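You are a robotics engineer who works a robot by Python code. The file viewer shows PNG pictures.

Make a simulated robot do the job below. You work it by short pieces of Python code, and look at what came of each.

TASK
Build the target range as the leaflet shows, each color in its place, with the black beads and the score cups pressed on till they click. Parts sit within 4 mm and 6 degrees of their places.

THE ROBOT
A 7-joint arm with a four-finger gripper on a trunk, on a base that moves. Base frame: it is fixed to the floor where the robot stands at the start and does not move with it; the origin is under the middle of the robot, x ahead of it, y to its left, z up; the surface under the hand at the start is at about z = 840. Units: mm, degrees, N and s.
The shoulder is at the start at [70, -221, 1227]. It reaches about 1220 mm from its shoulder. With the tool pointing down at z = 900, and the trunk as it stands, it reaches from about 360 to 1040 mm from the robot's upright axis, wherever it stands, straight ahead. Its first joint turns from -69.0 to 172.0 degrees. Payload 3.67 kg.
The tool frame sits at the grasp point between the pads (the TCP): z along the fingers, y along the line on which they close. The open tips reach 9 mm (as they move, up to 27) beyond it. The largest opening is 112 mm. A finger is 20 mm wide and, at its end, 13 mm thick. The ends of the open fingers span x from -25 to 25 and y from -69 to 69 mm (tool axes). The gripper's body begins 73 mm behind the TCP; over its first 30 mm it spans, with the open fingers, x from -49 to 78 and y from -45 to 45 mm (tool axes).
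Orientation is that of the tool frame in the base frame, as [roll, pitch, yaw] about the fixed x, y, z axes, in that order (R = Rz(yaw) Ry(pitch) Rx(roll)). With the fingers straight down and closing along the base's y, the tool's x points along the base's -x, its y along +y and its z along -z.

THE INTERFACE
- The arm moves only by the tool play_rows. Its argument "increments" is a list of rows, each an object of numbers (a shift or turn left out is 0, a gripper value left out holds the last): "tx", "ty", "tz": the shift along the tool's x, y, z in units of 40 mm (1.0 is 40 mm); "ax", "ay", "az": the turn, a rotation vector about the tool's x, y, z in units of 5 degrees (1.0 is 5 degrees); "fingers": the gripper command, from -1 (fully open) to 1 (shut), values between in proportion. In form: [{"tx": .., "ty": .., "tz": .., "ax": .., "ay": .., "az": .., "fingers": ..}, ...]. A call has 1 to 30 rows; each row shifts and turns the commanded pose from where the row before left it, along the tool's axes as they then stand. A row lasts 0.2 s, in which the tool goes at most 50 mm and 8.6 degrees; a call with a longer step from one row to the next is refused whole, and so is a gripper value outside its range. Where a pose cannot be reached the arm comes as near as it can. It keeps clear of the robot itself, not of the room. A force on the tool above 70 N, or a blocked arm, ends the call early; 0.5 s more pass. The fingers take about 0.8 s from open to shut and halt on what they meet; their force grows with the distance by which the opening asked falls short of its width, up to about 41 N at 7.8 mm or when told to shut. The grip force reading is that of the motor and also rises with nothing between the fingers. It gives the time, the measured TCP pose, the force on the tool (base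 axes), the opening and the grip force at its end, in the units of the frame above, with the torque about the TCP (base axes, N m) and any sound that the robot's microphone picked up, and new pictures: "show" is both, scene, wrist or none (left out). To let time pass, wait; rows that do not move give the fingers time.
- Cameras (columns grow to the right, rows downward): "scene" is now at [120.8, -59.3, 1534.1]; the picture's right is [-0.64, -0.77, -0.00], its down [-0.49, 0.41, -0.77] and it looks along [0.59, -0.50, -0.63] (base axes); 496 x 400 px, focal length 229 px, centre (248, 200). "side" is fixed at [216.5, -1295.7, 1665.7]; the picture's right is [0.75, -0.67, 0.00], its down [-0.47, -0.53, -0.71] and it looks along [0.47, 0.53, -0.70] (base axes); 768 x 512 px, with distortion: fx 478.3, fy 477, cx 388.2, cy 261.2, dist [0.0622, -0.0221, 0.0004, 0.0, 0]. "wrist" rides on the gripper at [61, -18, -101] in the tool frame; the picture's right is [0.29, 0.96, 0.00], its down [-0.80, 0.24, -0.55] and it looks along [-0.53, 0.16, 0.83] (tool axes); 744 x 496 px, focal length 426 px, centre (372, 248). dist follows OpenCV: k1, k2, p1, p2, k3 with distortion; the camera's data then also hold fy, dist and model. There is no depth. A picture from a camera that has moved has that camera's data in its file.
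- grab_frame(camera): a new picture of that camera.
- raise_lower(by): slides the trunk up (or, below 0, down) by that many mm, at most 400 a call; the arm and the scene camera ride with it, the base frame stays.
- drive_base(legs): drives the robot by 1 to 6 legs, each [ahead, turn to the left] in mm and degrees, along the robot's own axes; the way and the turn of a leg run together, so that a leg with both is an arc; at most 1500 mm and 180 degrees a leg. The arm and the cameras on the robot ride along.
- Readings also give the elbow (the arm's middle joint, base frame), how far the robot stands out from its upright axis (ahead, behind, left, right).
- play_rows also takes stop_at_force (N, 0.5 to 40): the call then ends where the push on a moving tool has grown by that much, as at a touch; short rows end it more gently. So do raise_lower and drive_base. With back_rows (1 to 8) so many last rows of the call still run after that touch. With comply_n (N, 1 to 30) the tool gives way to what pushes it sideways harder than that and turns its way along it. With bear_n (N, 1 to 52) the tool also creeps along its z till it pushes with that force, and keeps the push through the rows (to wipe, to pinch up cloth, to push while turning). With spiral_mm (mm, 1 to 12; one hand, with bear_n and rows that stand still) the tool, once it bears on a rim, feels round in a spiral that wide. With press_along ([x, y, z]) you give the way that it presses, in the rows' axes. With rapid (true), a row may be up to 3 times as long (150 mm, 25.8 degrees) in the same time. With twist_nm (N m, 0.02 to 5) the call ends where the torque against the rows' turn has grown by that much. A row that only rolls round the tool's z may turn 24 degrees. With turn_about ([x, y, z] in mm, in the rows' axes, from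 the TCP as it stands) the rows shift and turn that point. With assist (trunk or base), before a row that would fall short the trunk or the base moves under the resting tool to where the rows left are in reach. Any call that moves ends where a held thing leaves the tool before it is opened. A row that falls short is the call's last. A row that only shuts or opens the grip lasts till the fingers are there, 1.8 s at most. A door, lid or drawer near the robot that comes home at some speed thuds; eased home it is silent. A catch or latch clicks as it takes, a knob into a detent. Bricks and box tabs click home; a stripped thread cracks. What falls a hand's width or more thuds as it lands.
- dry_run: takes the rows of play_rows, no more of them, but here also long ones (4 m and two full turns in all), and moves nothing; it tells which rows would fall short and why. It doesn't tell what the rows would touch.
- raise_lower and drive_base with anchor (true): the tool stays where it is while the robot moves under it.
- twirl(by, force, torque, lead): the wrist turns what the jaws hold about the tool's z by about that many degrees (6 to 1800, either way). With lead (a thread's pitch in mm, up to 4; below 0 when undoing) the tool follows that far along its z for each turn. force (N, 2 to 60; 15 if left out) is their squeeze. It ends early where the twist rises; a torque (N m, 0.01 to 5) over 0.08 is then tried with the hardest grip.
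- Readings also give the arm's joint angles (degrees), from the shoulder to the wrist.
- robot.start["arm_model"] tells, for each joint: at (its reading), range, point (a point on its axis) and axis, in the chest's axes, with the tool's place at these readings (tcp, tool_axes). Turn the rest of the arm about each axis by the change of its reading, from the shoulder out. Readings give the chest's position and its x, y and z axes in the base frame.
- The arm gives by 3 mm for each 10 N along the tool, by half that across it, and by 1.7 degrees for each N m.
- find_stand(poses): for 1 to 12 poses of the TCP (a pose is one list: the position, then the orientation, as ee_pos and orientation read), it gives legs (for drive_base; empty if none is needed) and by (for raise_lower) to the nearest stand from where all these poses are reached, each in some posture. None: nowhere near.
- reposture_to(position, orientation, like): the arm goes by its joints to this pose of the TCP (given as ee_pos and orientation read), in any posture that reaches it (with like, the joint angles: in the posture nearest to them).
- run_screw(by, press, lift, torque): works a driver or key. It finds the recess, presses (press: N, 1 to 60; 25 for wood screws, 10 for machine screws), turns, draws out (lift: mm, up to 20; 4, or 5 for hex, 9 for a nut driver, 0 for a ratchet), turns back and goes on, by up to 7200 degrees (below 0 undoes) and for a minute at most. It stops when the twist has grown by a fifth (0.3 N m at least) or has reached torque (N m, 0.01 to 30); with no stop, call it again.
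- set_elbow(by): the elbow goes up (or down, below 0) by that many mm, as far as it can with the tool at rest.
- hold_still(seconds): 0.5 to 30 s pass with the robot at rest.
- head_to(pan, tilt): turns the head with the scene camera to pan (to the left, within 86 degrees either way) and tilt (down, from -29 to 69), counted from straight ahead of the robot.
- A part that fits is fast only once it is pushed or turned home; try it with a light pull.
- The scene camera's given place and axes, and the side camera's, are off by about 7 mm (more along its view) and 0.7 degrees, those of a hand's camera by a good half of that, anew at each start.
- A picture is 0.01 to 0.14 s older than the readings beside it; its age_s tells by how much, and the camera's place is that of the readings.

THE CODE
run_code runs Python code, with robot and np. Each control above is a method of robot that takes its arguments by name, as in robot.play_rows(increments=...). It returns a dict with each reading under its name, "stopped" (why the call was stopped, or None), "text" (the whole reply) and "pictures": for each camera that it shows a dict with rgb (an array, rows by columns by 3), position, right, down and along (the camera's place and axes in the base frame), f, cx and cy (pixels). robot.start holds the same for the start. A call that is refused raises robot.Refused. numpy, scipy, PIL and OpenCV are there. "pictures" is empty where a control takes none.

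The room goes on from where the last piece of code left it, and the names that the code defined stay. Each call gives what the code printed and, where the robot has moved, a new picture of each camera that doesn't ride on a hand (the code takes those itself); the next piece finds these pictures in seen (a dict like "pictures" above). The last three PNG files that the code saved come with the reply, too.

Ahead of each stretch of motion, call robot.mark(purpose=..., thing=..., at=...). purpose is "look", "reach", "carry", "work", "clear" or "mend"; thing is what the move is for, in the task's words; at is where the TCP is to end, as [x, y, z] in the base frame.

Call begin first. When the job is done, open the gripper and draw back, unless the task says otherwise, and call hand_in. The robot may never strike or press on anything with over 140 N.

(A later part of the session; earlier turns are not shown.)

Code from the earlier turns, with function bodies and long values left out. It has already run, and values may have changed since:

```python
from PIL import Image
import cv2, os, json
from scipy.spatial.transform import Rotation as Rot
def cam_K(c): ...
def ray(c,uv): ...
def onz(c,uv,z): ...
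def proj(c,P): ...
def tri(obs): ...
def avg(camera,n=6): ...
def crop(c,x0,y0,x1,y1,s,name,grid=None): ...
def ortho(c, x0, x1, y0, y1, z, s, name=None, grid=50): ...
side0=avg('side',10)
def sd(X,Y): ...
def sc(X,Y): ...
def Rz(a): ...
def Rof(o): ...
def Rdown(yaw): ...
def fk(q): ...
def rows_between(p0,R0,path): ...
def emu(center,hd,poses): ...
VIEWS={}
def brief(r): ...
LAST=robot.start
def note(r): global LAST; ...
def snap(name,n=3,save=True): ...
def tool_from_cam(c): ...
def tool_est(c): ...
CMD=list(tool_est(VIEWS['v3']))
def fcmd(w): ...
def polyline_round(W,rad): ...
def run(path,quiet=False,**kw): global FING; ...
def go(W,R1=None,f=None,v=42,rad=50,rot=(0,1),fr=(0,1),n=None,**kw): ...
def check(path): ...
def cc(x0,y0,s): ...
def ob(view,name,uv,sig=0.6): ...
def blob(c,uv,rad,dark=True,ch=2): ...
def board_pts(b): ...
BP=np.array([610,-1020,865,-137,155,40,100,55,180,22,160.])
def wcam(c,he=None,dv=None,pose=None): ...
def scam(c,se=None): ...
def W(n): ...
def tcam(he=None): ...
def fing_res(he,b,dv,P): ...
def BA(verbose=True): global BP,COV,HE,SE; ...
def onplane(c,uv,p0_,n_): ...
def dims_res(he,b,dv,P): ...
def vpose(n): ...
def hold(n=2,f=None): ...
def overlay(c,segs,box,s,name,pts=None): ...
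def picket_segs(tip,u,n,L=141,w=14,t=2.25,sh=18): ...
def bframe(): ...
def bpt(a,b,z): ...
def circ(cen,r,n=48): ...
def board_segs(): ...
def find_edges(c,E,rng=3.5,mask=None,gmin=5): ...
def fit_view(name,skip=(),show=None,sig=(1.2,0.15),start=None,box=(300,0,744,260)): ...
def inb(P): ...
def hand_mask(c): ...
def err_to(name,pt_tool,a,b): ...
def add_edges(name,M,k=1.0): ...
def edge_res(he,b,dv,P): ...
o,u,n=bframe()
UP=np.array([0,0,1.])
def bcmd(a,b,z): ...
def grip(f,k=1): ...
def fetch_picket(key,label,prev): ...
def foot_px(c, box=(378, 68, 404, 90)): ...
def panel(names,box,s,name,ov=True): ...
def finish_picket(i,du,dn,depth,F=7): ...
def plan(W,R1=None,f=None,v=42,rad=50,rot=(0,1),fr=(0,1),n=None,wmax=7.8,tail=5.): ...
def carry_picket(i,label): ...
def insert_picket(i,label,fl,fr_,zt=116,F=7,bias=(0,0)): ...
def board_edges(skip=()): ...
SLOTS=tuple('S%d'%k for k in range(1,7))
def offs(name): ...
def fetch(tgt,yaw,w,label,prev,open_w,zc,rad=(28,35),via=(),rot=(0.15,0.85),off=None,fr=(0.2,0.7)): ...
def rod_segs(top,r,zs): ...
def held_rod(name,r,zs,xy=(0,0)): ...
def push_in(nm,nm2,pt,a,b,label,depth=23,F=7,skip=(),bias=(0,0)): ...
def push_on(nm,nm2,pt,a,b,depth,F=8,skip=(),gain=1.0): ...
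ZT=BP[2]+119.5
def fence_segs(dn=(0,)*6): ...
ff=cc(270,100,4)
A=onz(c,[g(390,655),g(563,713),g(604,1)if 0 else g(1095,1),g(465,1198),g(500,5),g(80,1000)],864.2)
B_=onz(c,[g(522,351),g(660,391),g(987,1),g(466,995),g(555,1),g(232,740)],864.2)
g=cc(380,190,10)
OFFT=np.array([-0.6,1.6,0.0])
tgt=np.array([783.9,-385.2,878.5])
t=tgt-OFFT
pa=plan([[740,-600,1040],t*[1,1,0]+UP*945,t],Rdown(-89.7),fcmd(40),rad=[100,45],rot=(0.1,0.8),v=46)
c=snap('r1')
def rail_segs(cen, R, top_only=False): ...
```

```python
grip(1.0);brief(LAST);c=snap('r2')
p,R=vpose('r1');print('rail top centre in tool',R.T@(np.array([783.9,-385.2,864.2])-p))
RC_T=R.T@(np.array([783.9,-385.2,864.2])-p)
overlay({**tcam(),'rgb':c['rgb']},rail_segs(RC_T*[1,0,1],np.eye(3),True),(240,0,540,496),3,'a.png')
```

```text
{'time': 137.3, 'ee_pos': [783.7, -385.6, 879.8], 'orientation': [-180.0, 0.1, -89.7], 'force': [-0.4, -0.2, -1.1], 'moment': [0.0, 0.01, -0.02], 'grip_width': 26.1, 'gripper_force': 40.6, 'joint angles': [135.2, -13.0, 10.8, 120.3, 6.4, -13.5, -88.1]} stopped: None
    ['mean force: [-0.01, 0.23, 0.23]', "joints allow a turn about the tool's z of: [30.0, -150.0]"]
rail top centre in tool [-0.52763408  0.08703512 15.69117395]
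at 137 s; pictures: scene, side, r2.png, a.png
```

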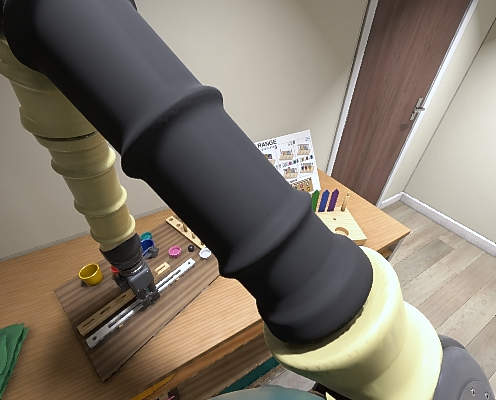

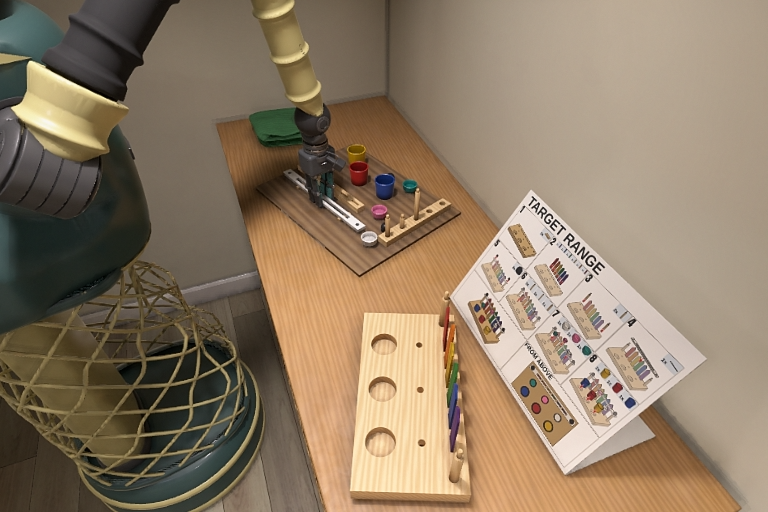

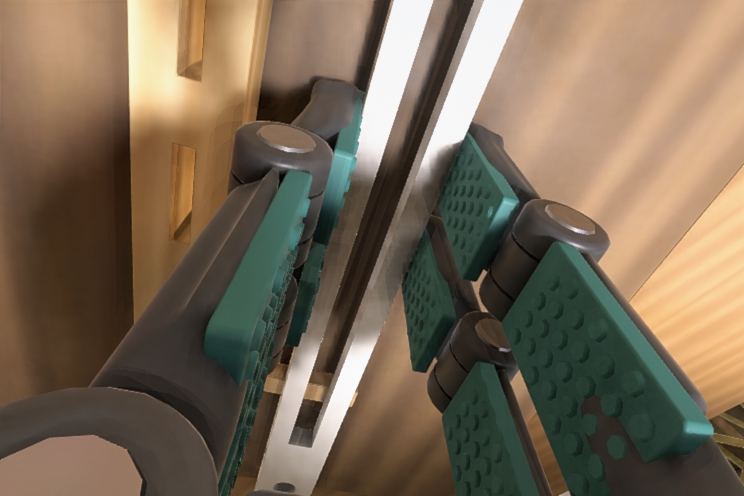

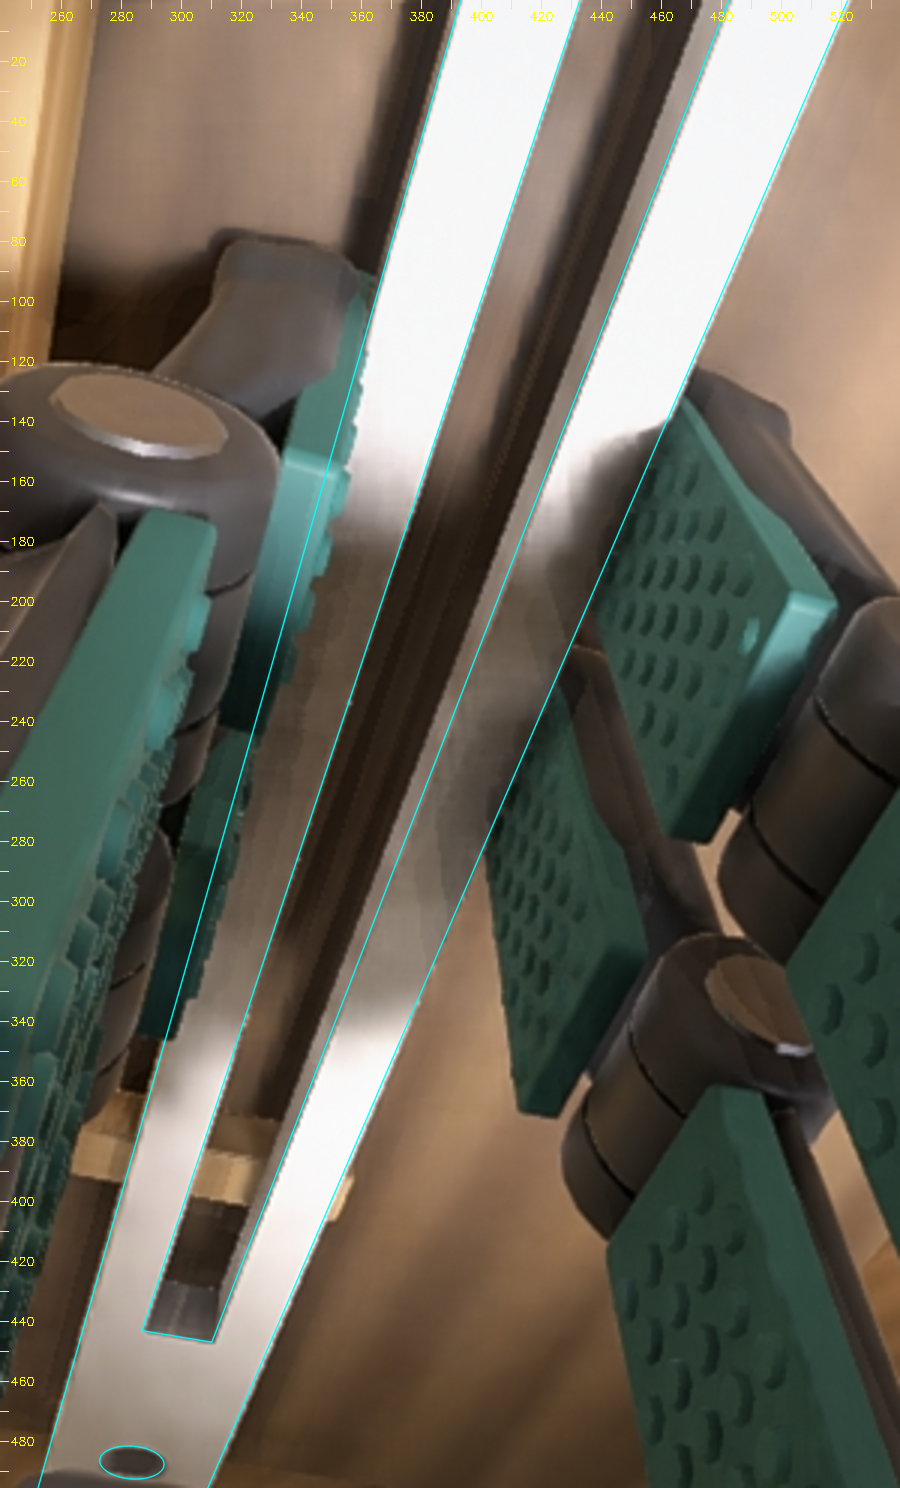

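```python
def Ry(a): return Rot.from_euler('y',a,degrees=True).as_matrix()
RB_T=np.array([-0.5,0.1,23.8])   # centre of the rail's underside in the tool
def rail_pose(xr,a,b,z,th,dyaw=0):
    # tool pose that puts the rail's underside point xr at board (a,b), height z
    R=Rdown(BP[3]+dyaw)@Ry(th)
    return bpt(a,b,z)-R@(RB_T+[xr,0,0]),R
OFFB=np.array([-1.0,-1.8]);OFFZ=0.5
OFFW=OFFB[0]*u+OFFB[1]*n+OFFZ*UP
ph,Rh=rail_pose(-100.5,-100,-2,ZT+6,8);hov=ph-OFFW
p=CMD[0].copy()
pa=plan([p+[0,0,105],p+[-50,-190,175],hov+UP*22-n*18-u*25,hov],Rh,None,rad=[55,100,25],rot=(0.2,0.88),v=42)
print(len(pa),check(pa))
for q in pa:
    L=q[0]+q[1]@(RB_T+[-171.5,0,0]);Rr=q[0]+q[1]@(RB_T+[171.5,0,0])
    print(q[0].round(0),'L',L.round(0),'R',Rr.round(0),'| b',inb(L).round(0)[:2],inb(Rr).round(0)[:2])
```

```text
23 every row is in reach
[ 784. -387.  885.] L [ 783. -215.  862.] R [ 785. -558.  862.] | b [-715. -425.] [-465. -190.]
[ 784. -387.  906.] L [ 783. -215.  882.] R [ 785. -558.  882.] | b [-715. -425.] [-465. -190.]
[ 784. -388.  941.] L [ 783. -216.  917.] R [ 785. -559.  917.] | b [-715. -425.] [-465. -190.]
[ 780. -403.  979.] L [ 779. -231.  955.] R [ 781. -574.  955.] | b [-701. -417.] [-451. -182.]
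[ 772. -436. 1002.] L [ 771. -264.  978.] R [ 772. -607.  978.] | b [-670. -401.] [-421. -166.]
[ 762. -474. 1016.] L [ 769. -302.  990.] R [ 754. -645.  993.] | b [-641. -376.] [-380. -153.]
[ 751. -512. 1029.] L [ 769. -342. 1002.] R [ 734. -683. 1008.] | b [-612. -349.] [-339. -143.]
[ 741. -551. 1040.] L [ 768. -382. 1011.] R [ 713. -720. 1021.] | b [-582. -322.] [-297. -132.]
[ 730. -591. 1047.] L [ 767. -424. 1017.] R [ 692. -758. 1031.] | b [-551. -294.] [-255. -122.]
[ 719. -630. 1052.] L [ 766. -467. 1020.] R [ 670. -796. 1038.] | b [-519. -266.] [-213. -112.]
[ 707. -670. 1054.] L [ 764. -510. 1020.] R [ 649. -832. 1042.] | b [-486. -238.] [-172. -102.]
[ 696. -710. 1055.] L [ 762. -554. 1018.] R [ 628. -869. 1044.] | b [-452. -210.] [-130.  -93.]
[ 684. -751. 1055.] L [ 759. -599. 1016.] R [ 607. -905. 1046.] | b [-418. -181.] [-90. -84.]
[ 672. -791. 1055.] L [ 756. -644. 1015.] R [ 586. -940. 1049.] | b [-382. -152.] [-50. -76.]
[ 661. -831. 1056.] L [ 753. -690. 1013.] R [ 565. -975. 1051.] | b [-347. -124.] [-11. -67.]
[ 649. -871. 1056.] L [ 749. -736. 1012.] R [  545. -1009.  1053.] | b [-310.  -95.] [ 28. -58.]
[ 637. -911. 1057.] L [ 745. -783. 1010.] R [  526. -1042.  1055.] | b [-274.  -66.] [ 66. -50.]
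[ 626. -951. 1057.] L [ 739. -828. 1009.] R [  508. -1077.  1057.] | b [-236.  -39.] [104. -39.]
[ 616. -985. 1056.] L [ 730. -863. 1009.] R [  498. -1111.  1056.] | b [-204.  -23.] [135. -23.]
[  611. -1007.  1048.] L [ 725. -885. 1001.] R [  494. -1134.  1048.] | b [-185.  -11.] [155. -11.]
[  610. -1020.  1040.] L [ 723. -897.  993.] R [  492. -1146.  1040.] | b [-175.   -4.] [165.  -4.]
[  609. -1025.  1036.] L [ 723. -903.  989.] R [  491. -1151.  1036.] | b [-170.   -1.] [169.  -1.]
[  609. -1026.  1035.] L [ 722. -904.  988.] R [  491. -1152.  1036.] | b [-169.   -0.] [170.  -0.]
at 137 s; pictures: scene, side
```

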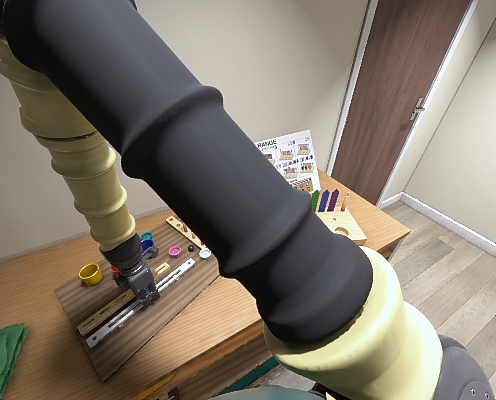

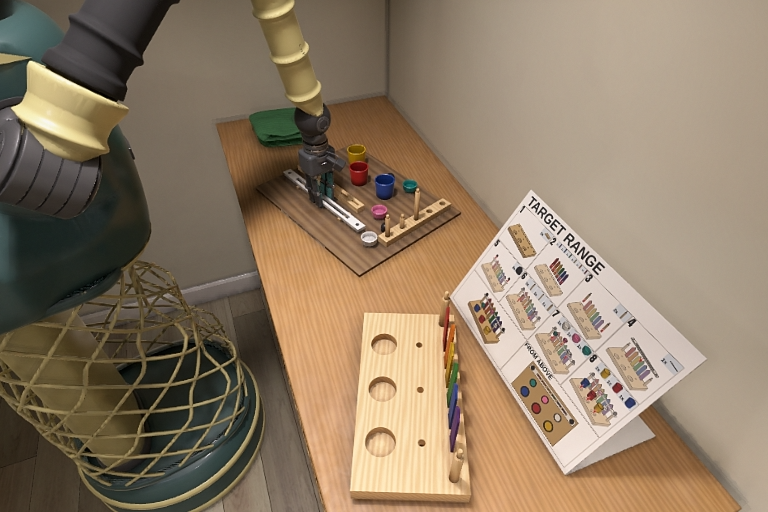

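```python
robot.mark(purpose='carry',thing='rail',at=bpt(0.5,0,975).round(1).tolist())
run(pa)
TIPN=[-2.5,4.5,0.1,3.3,0.2,0.0]
def rail_state(nm):
    c=snap(nm);fit_view(nm,skip=SLOTS+('PL','PR'))
    p,R=vpose(nm)
    for x in (-155,-100,-60,-20,20,60,100,155): print(x,inb(p+R@(RB_T+[x,0,0])).round(1),end=' | ')
    print();print('tool-cmd in board',(inb(p)-inb(CMD[0])).round(2),'rot',np.degrees(Rot.from_matrix(CMD[1].T@R).as_rotvec()).round(2))
    overlay(W(nm),rail_segs(p+R@(RB_T-[0,0,8.1]),R,True),(240,180,440,496),4,'a.png',[bpt((i-2.5)*40,TIPN[i],ZT) for i in range(6)]+[bpt(-155,-0.4,971)])
    s=avg('side',6);crop(s,415,270,500,500,6,'b.png',10);return s
s=rail_state('r3')
```

```text
{'time': 143.0, 'ee_pos': [608.4, -1025.5, 1035.1], 'orientation': [179.9, -7.9, -132.7], 'force': [0.3, -0.4, 0.9], 'moment': [0.03, -0.01, 0.01], 'grip_width': 26.1, 'gripper_force': 41.1, 'joint angles': [148.8, 22.6, -41.6, 105.4, -3.8, -35.5, -98.7]} stopped: None
    ["joints allow a turn about the tool's z of: [320.0, -110.0]"]
   meas-cmd [-0.4  0.6 -0.3] [0.14 0.   0.22]
r3 dv [-0.71 -0.25  0.87 -0.04 -0.01  0.02] {np.str_('CM'): (30, 0.06, 0.33), np.str_('CR'): (22, -0.08, 0.23), np.str_('E0'): (10, 0.02, 0.13), np.str_('E1'): (23, -0.04, 0.26), np.str_('E3'): (7, 0.05, 0.16)}
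-155 [-153.7   -1.8  990.4] | -100 [-99.2  -1.5 998. ] | -60 [ -59.6   -1.3 1003.6] | -20 [ -20.    -1.2 1009.2] | 20 [  19.6   -1.  1014.7] | 60 [  59.2   -0.8 1020.3] | 100 [  98.8   -0.6 1025.8] | 155 [ 153.3   -0.4 1033.5] | 
tool-cmd in board [-0.72 -0.88  0.17] rot [ 0.06 -0.01 -0.26]
at 143 s; pictures: scene, side, r3.png, a.png, b.png
```

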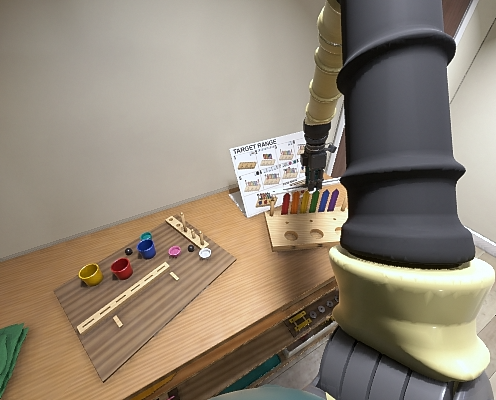

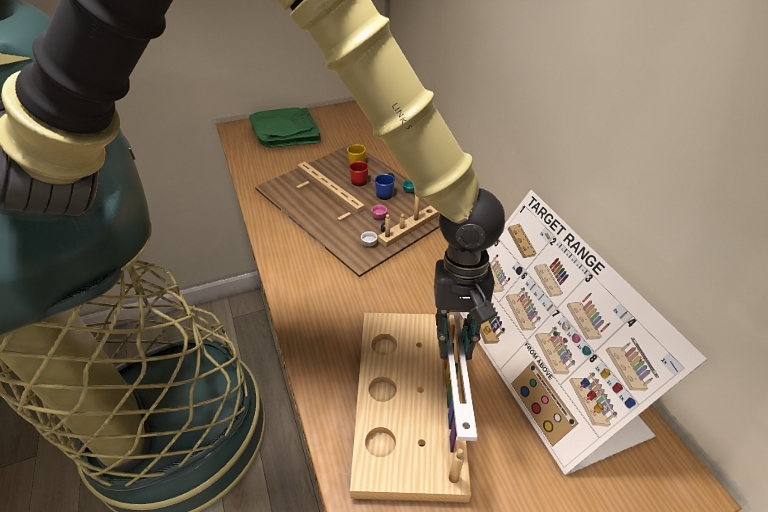

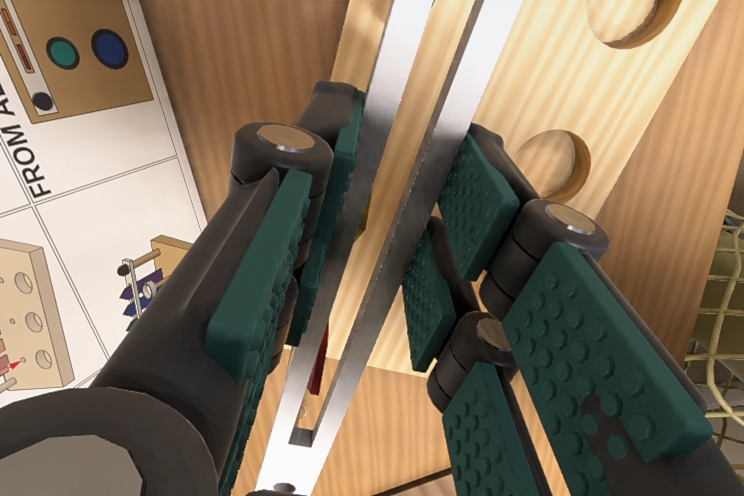

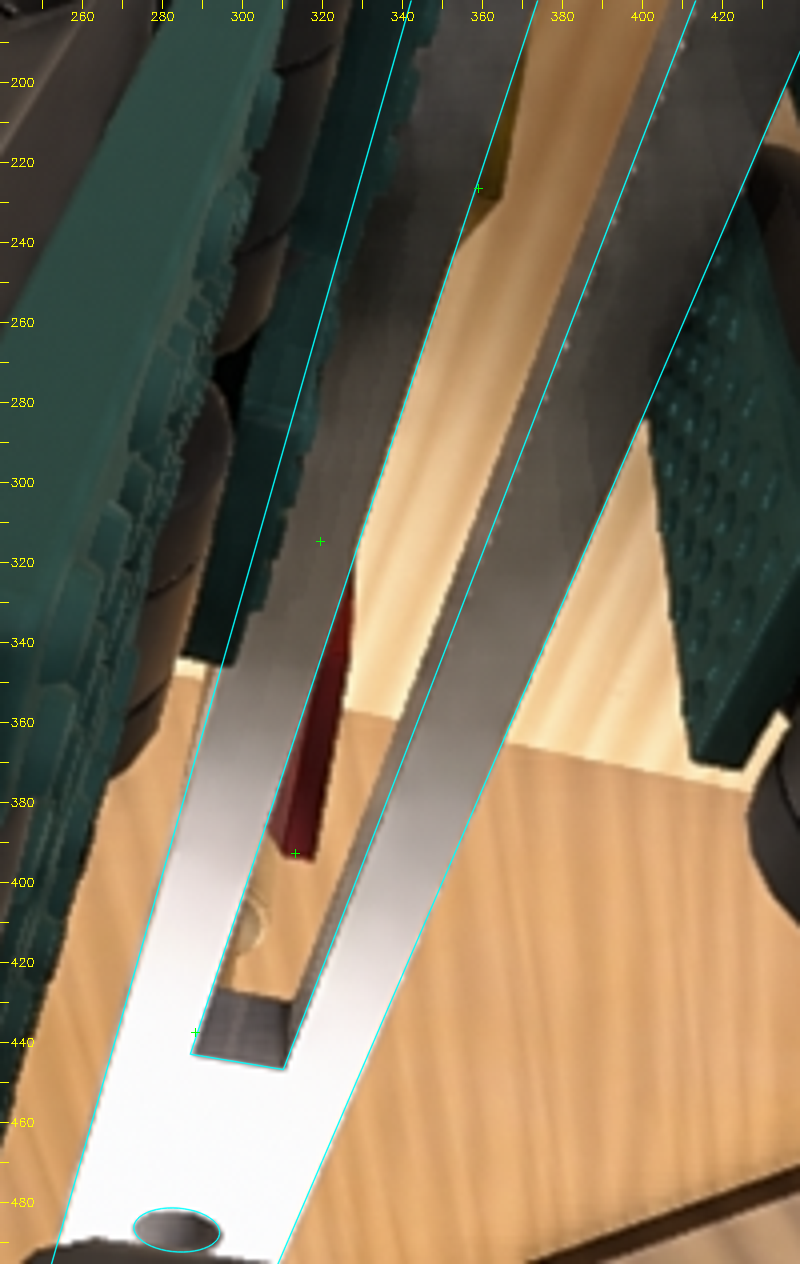

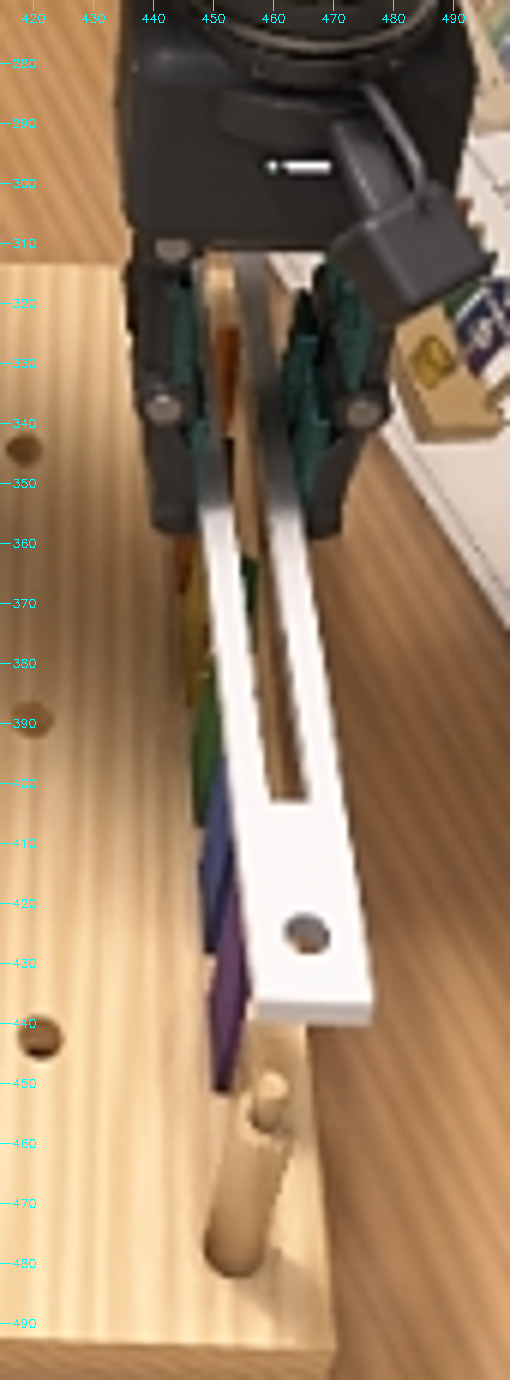

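```python
OFFW=-0.7*u-1.0*n+0.2*UP;DY=-0.25
def rp(xr,a,b,z,th):
    p,R=rail_pose(xr,a,b,z,th,0)
    return (p-OFFW,Rdown(BP[3]+DY)@Ry(th),None)
path=[rp(-100,-99.5,-1.8,ZT+2,8),rp(-100,-99.5,-1.8,ZT-2,8),rp(-100,-99.5,-1.5,ZT-3,8),rp(-100,-99.5,2.0,ZT-3,8),rp(-100,-99.5,3.4,ZT-3.5,8),rp(-100,-99.5,3.4,ZT-6.5,8),rp(-100,-99.5,3.2,ZT-8.6,8)]
r=run(path,stop_at_force=3)
s=rail_state('r4')
```

```text
{'time': 144.7, 'ee_pos': [611.5, -1028.9, 1021.5], 'orientation': [179.9, -8.0, -133.1], 'force': [0.3, -0.5, -0.5], 'moment': [-0.01, 0.01, 0.0], 'grip_width': 26.1, 'gripper_force': 41.1, 'joint angles': [147.4, 23.5, -41.0, 104.7, -3.7, -34.8, -98.1]} stopped: None
    ["joints allow a turn about the tool's z of: [320.0, -110.0]"]
   meas-cmd [-0.7  0.   0.5] [0.07 0.07 0.07]
r4 dv [-0.37  0.88  0.54 -0.02  0.03  0.06] {np.str_('CL'): (1, -1.41, 0.0), np.str_('CM'): (31, 0.01, 0.32), np.str_('CR'): (22, -0.05, 0.19), np.str_('E0'): (11, -0.15, 0.14), np.str_('E1'): (24, -0.04, 0.1), np.str_('E3'): (7, 0.15, 0.18), np.str_('HL'): (2, 0.25, 0.07)}
-155 [-153.3    3.8  976.3] | -100 [-98.8   3.6 984. ] | -60 [-59.2   3.4 989.5] | -20 [-19.6   3.2 995.1] | 20 [  20.     3.1 1000.6] | 60 [  59.6    2.9 1006.2] | 100 [  99.2    2.8 1011.7] | 155 [ 153.7    2.6 1019.4] | 
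tool-cmd in board [-0.01 -1.    0.44] rot [-0.05 -0.02 -0.03]
at 145 s; pictures: scene, side, r4.png, a.png, b.png
```

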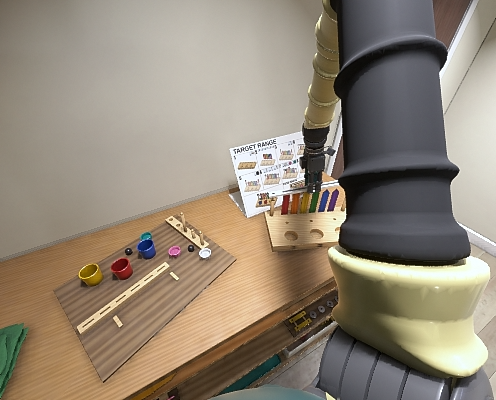

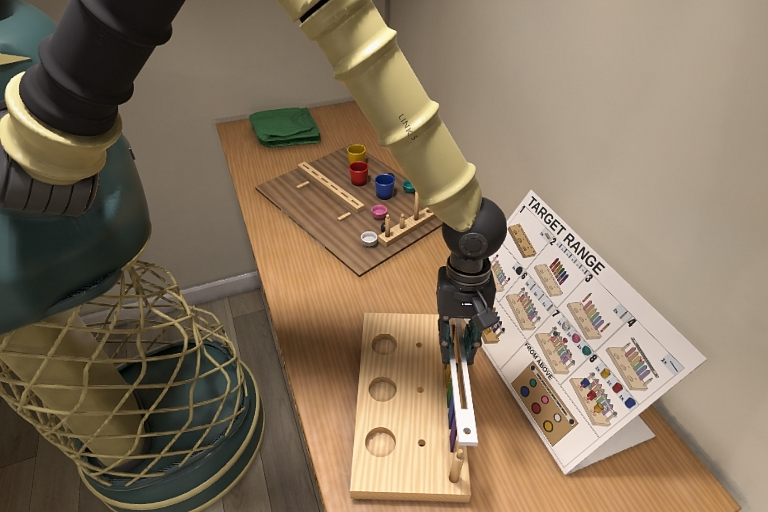

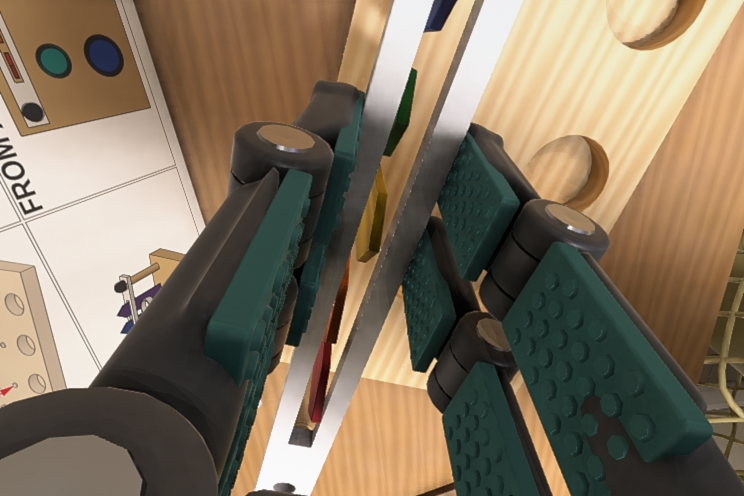

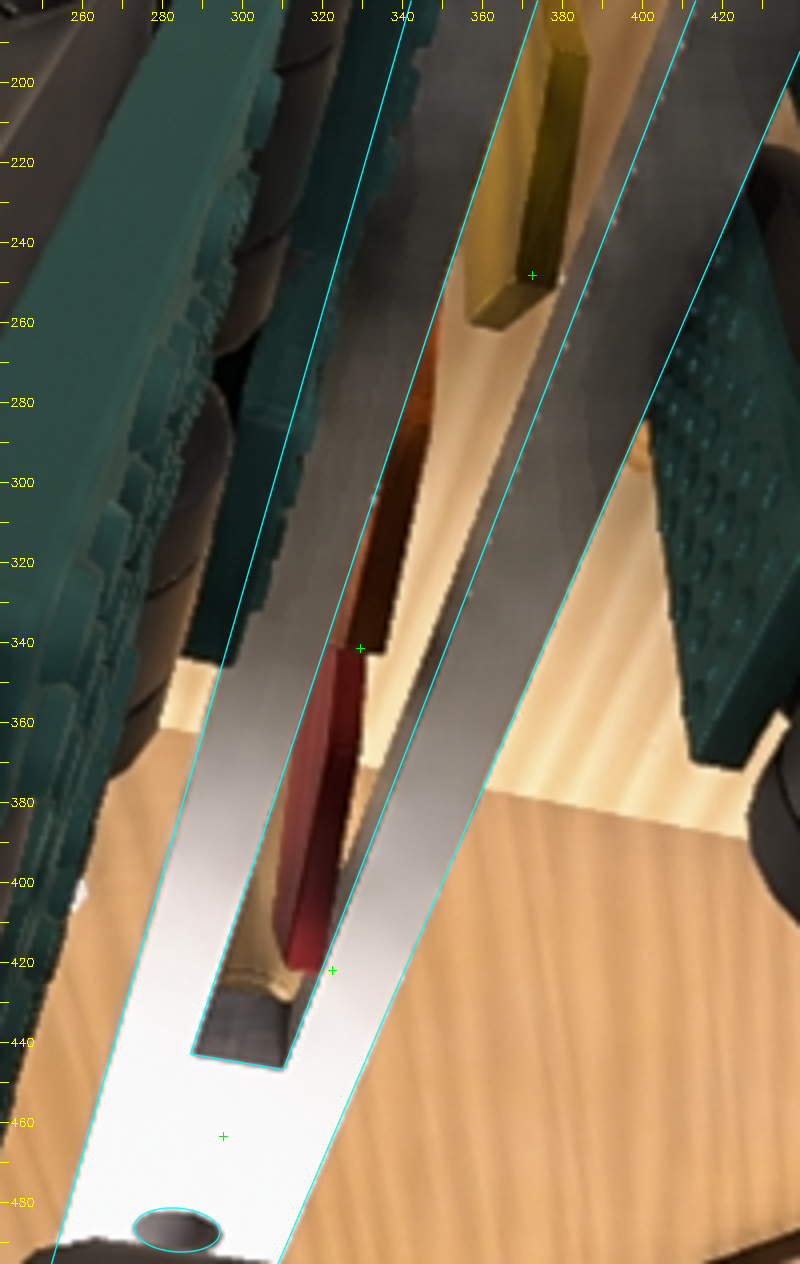

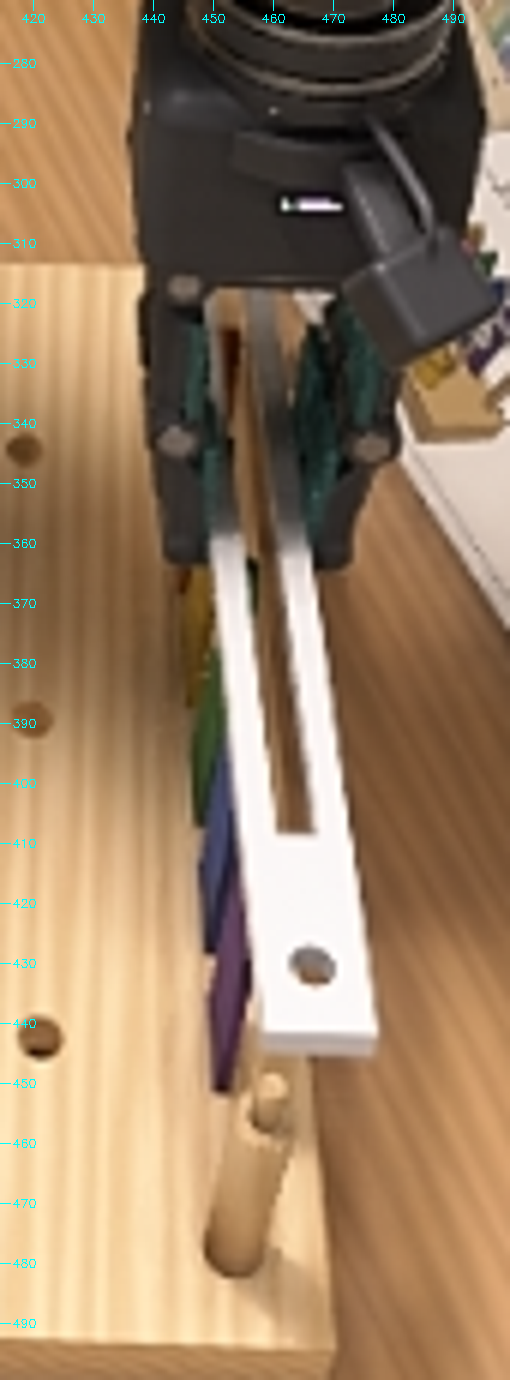

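```python
OFFW=-0.3*u-1.0*n+0.3*UP;DY=-0.1
path=[rp(-155,-154.3,b,976.3,th) for th,b in ((7.9,1.3),(7.0,1.1),(6.3,1.3),(5.7,2.2),(4.9,2.1),(4.4,1.3),(3.4,1.0),(2.2,0.6))]+[rp(-155,-154.8,0.2,976.2,1.0),rp(-155,-155,0,976,0.2),rp(-155,-155,0,976,0)]
r=run(path,stop_at_force=3)
s=rail_state('r5')
```

```text
{'time': 147.3, 'ee_pos': [607.4, -1029.3, 999.0], 'orientation': [179.8, 0.0, -132.7], 'force': [0.6, 0.3, 0.3], 'moment': [-0.01, -0.02, 0.0], 'grip_width': 26.1, 'gripper_force': 41.1, 'joint angles': [151.2, 30.7, -39.9, 104.0, -3.4, -35.2, -101.6]} stopped: None
    ["joints allow a turn about the tool's z of: [330.0, -100.0]"]
   meas-cmd [-0.1 -0.1 -0.5] [0.14 0.15 0.34]
r5 dv [-0.76  1.18  0.26  0.07 -0.07  0.06] {np.str_('CL'): (2, 0.26, 0.54), np.str_('CM'): (48, 0.06, 0.48), np.str_('CR'): (10, 0.17, 0.33), np.str_('E0'): (7, -0.1, 0.14), np.str_('E1'): (20, -0.09, 0.13), np.str_('E3'): (6, 0.08, 0.12), np.str_('HM'): (2, -1.02, 0.07)}
-155 [-155.2   -0.4  976.2] | -100 [-100.2   -0.2  976. ] | -60 [-60.2  -0.  975.9] | -20 [-20.2   0.1 975.8] | 20 [ 19.8   0.3 975.7] | 60 [ 59.8   0.5 975.6] | 100 [ 99.8   0.6 975.5] | 155 [154.8   0.8 975.3] | 
tool-cmd in board [-0.42 -0.71  0.05] rot [-0.17 -0.16 -0.33]
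at 147 s; pictures: scene, side, r5.png, a.png, b.png
```

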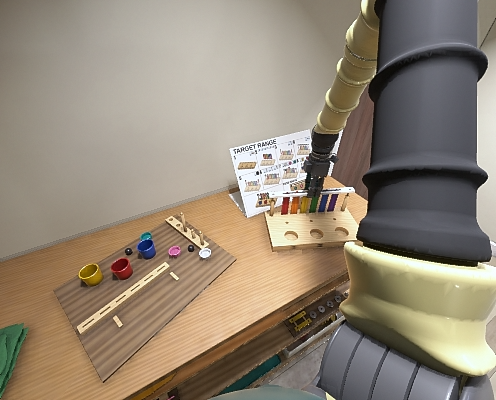

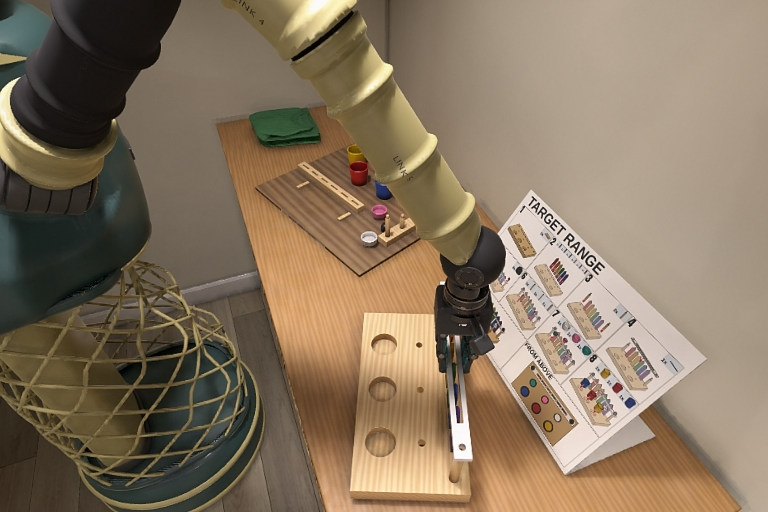

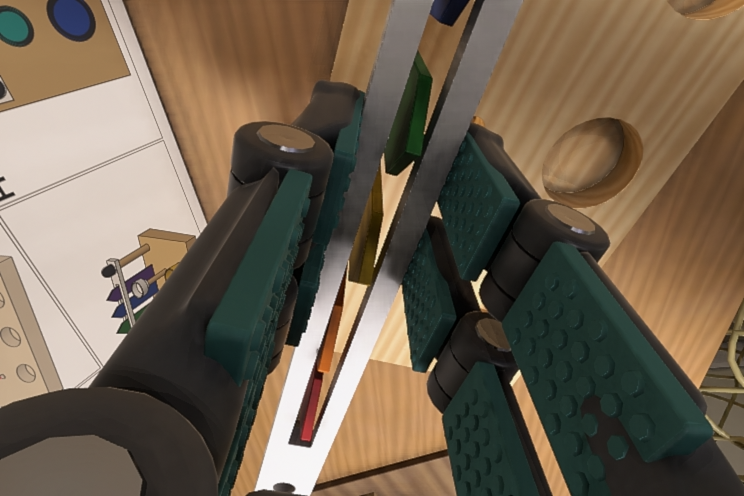

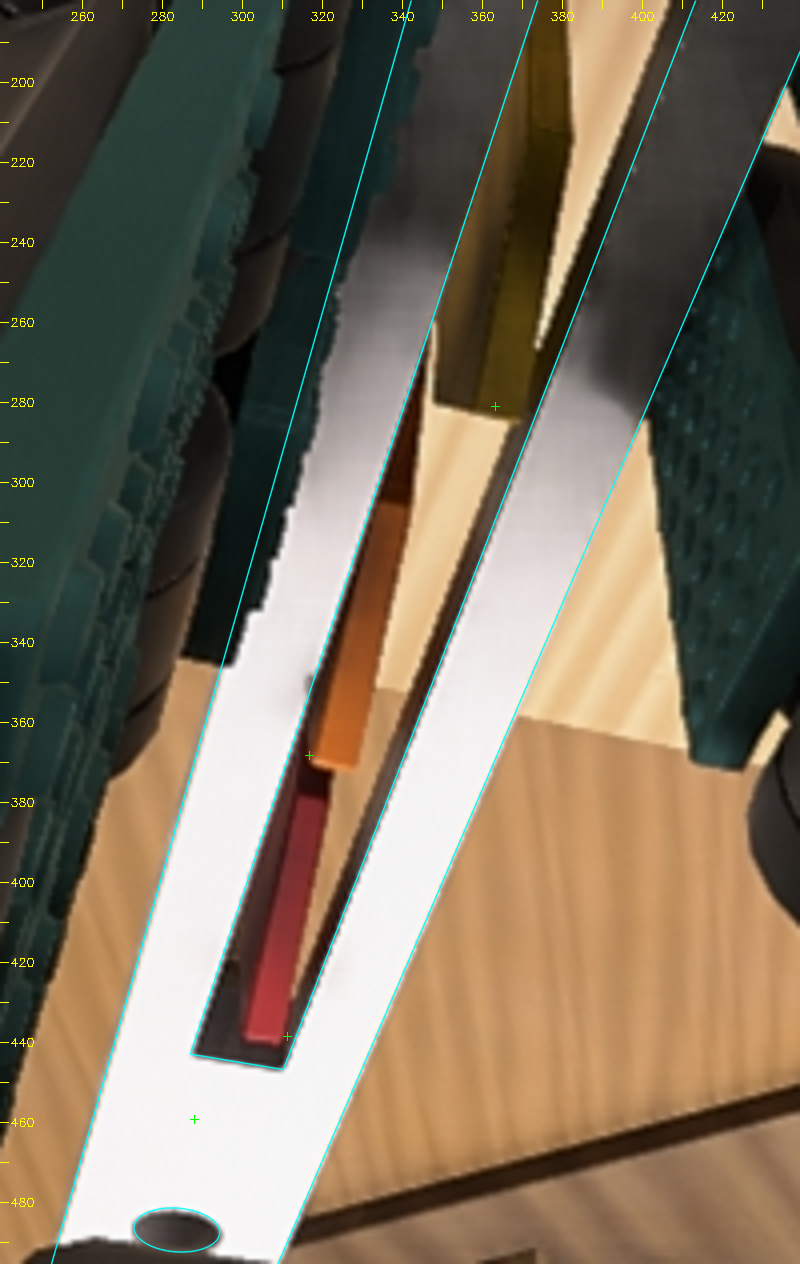

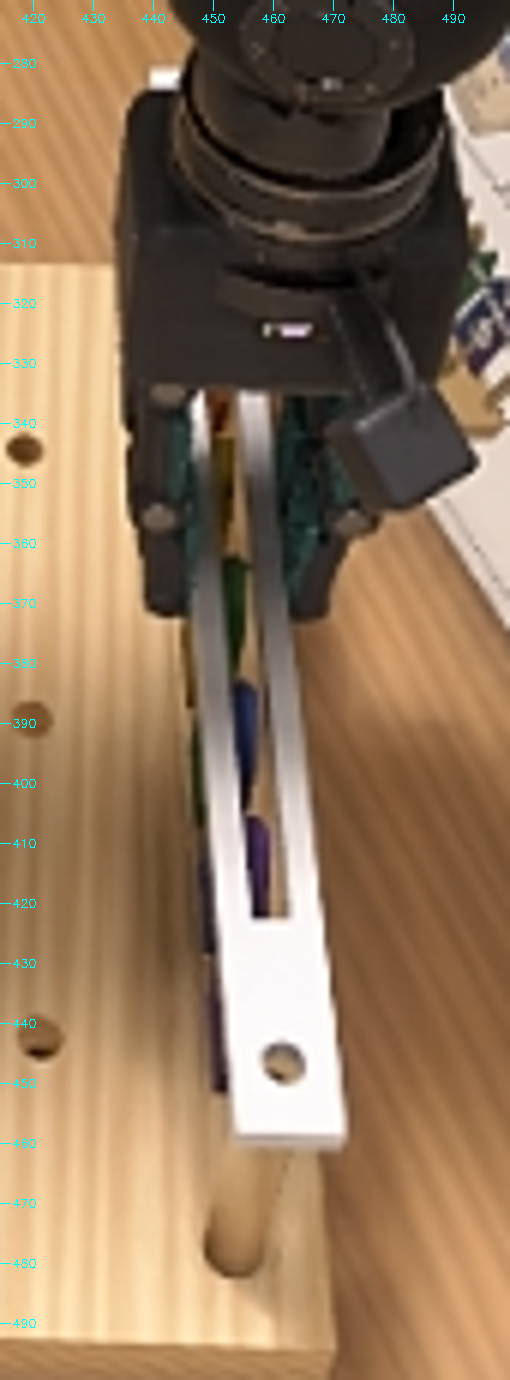

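```python
g=cc(415,270,6);SC=scam(side0)
print('pin R',inb(onz(SC,[g(270,1082)],971)).round(1),'hole R',inb(onz(SC,[g(283,1061)],983.4)).round(1))
OFFW=-0.4*u-0.8*n+0.1*UP;DY=-0.27
path=[rp(0,0,0,z,0.1) for z in (973.5,971,968,964,960,956,953,950.5,948)]
z0=CMD[0][2];zm0=vpose('r5')[0][2]
r=run(path,stop_at_force=6)
s=rail_state('r6')
if r['stopped']: CMD[0][2]=z0+vpose('r6')[0][2]-zm0
```

```text
pin R [[154.5  -0.6 971. ]] hole R [[154.8   1.1 983.4]]
{'time': 149.8, 'ee_pos': [606.1, -1028.6, 976.8], 'orientation': [-180.0, 0.1, -133.0], 'force': [0.1, -0.4, -0.6], 'moment': [0.02, 0.0, 0.01], 'grip_width': 26.1, 'gripper_force': 40.9, 'joint angles': [149.6, 32.0, -39.1, 104.1, -3.6, -33.0, -101.1]} stopped: stopped in row 9: the force on the tool changed by as much as was asked; the commanded pose now lies on the row's line, as far along as the tool got
    ["joints allow a turn about the tool's z of: [330.0, -110.0]", "stopped in row 9: the force on the tool changed by as much as was asked; the commanded pose now lies on the row's line, as far along as the tool got"]
   meas-cmd [-1.2  0.5  5.1] [ 0.15 -0.14  0.21]
r6 dv [ 0.08  0.37  0.17  0.02  0.02 -0.04] {np.str_('CM'): (33, 0.19, 0.41), np.str_('CR'): (6, 0.08, 0.77), np.str_('E0'): (10, -0.07, 0.12), np.str_('E1'): (17, -0.03, 0.14), np.str_('E3'): (5, 0.09, 0.16), np.str_('HL'): (5, -0.02, 0.12)}
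-155 [-155.2    0.6  953.3] | -100 [-100.2    0.4  953.2] | -60 [-60.2   0.3 953.1] | -20 [-20.2   0.2 953. ] | 20 [ 19.8   0.1 952.9] | 60 [ 59.8  -0.1 952.9] | 100 [ 99.8  -0.2 952.8] | 155 [154.8  -0.4 952.7] | 
tool-cmd in board [-0.53 -0.68  5.07] rot [-0.01 -0.21 -0.1 ]
at 150 s; pictures: scene, side, r6.png, a.png, b.png
```

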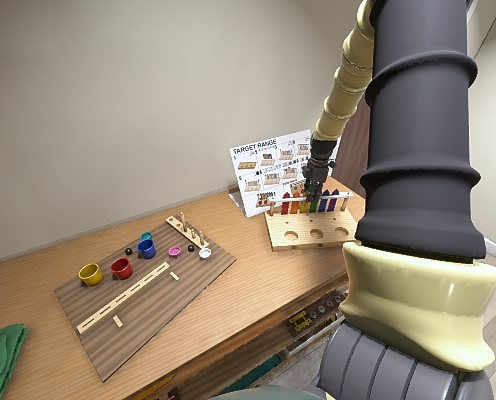

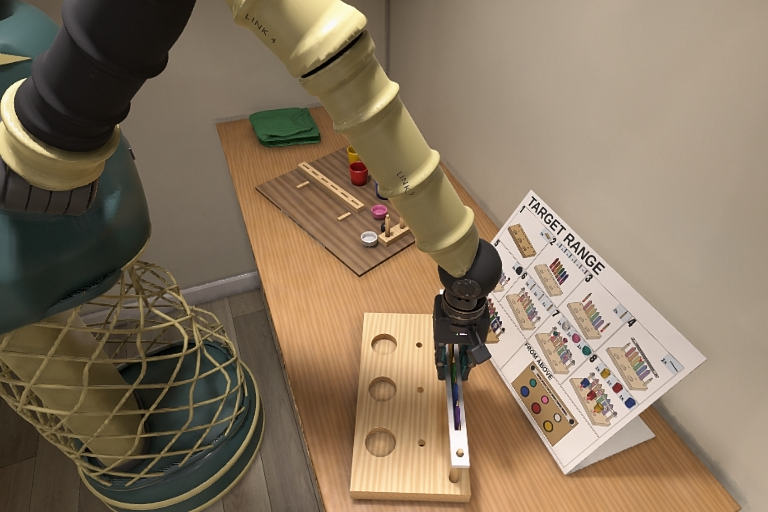

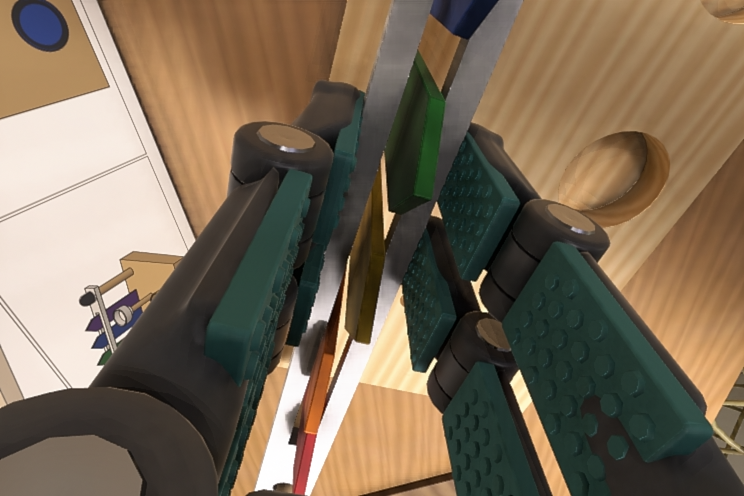

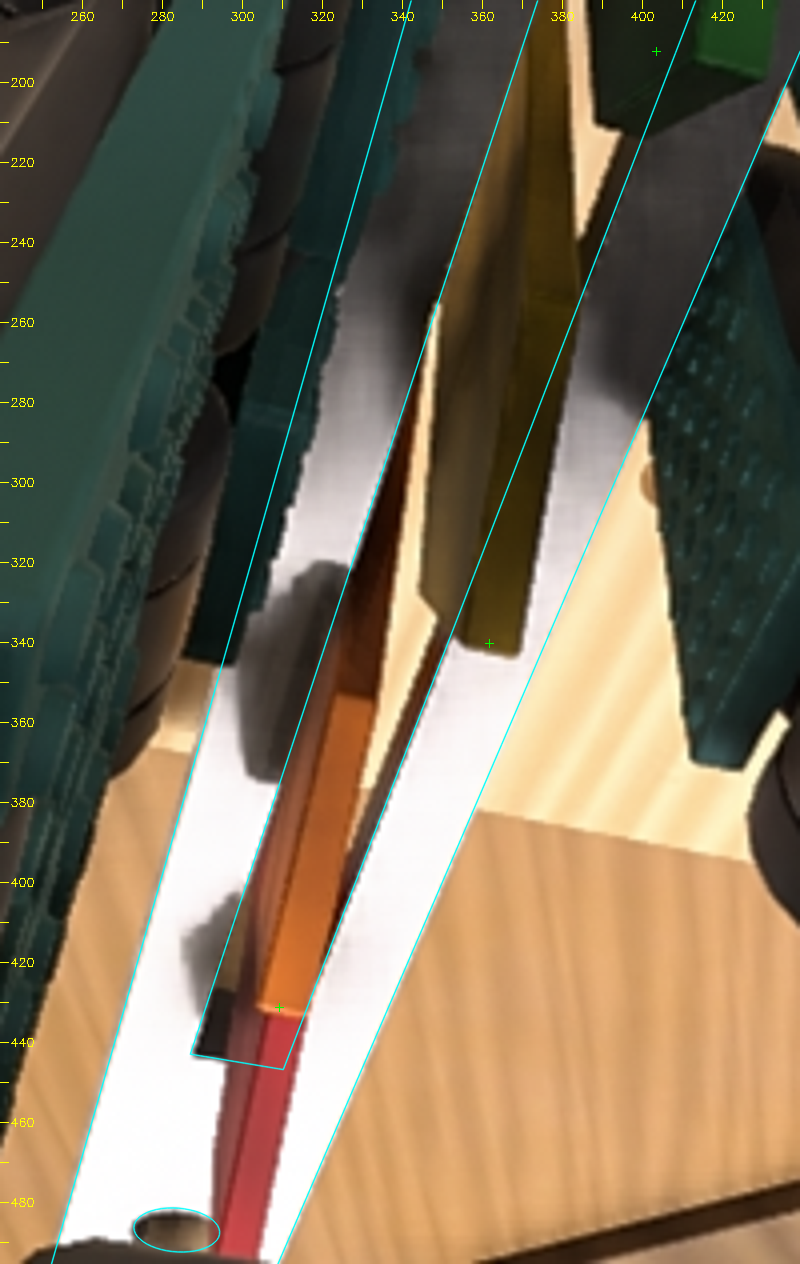

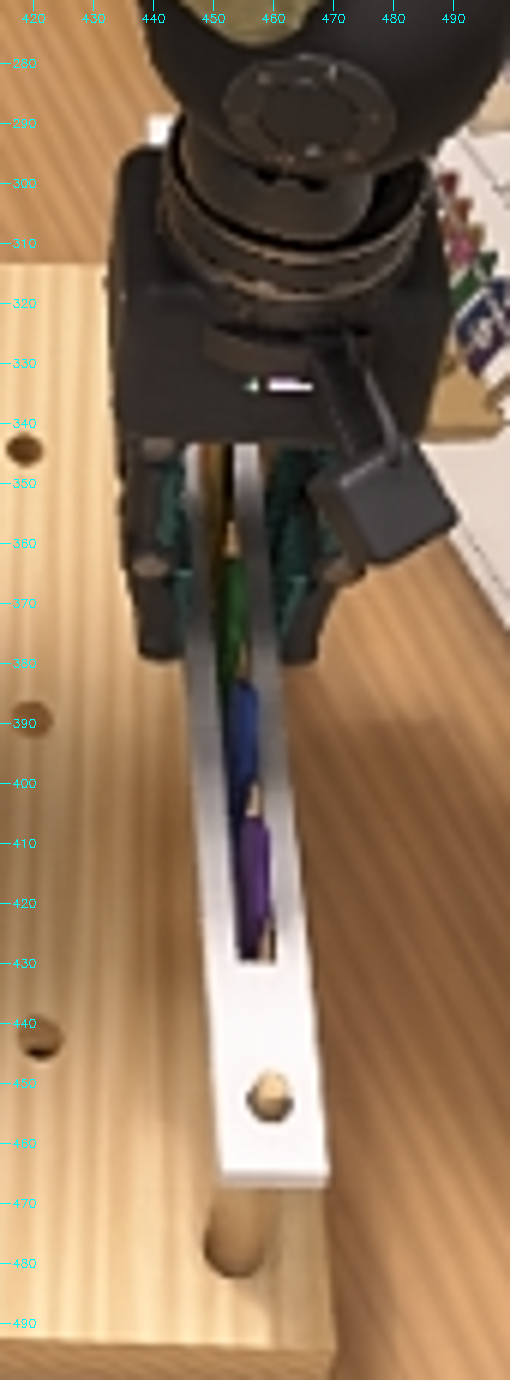

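```python
def cropim(c,box,s,gain=1.0,gam=1.0):
    im=c['rgb'].astype(float)/255;im=np.clip(im*gain,0,1)**gam
    crop((im*255).astype(np.uint8),*box,s,'_t.png',10);a=np.array(Image.open('_t.png'));os.remove('_t.png');return a
a1=cropim(VIEWS['q1a'],(664,255,744,335),8,1.3,0.55);a2=cropim(VIEWS['v3'],(446,190,526,270),8,1.2,0.7)
a3=cropim(VIEWS['v3'],(306,0,386,80),8,1.1,0.7);a4=cropim(VIEWS['q2a'],(664,40,744,120),8,1.3,0.55)
Image.fromarray(np.vstack([np.hstack([a1,a2]),np.hstack([a3,a4])])).save('a.png')
Image.fromarray(cropim(VIEWS['v2'],(290,440,540,496),6)[::-1,::-1]).save('b.png')
```

```text
at 150 s; pictures: a.png, b.png
```

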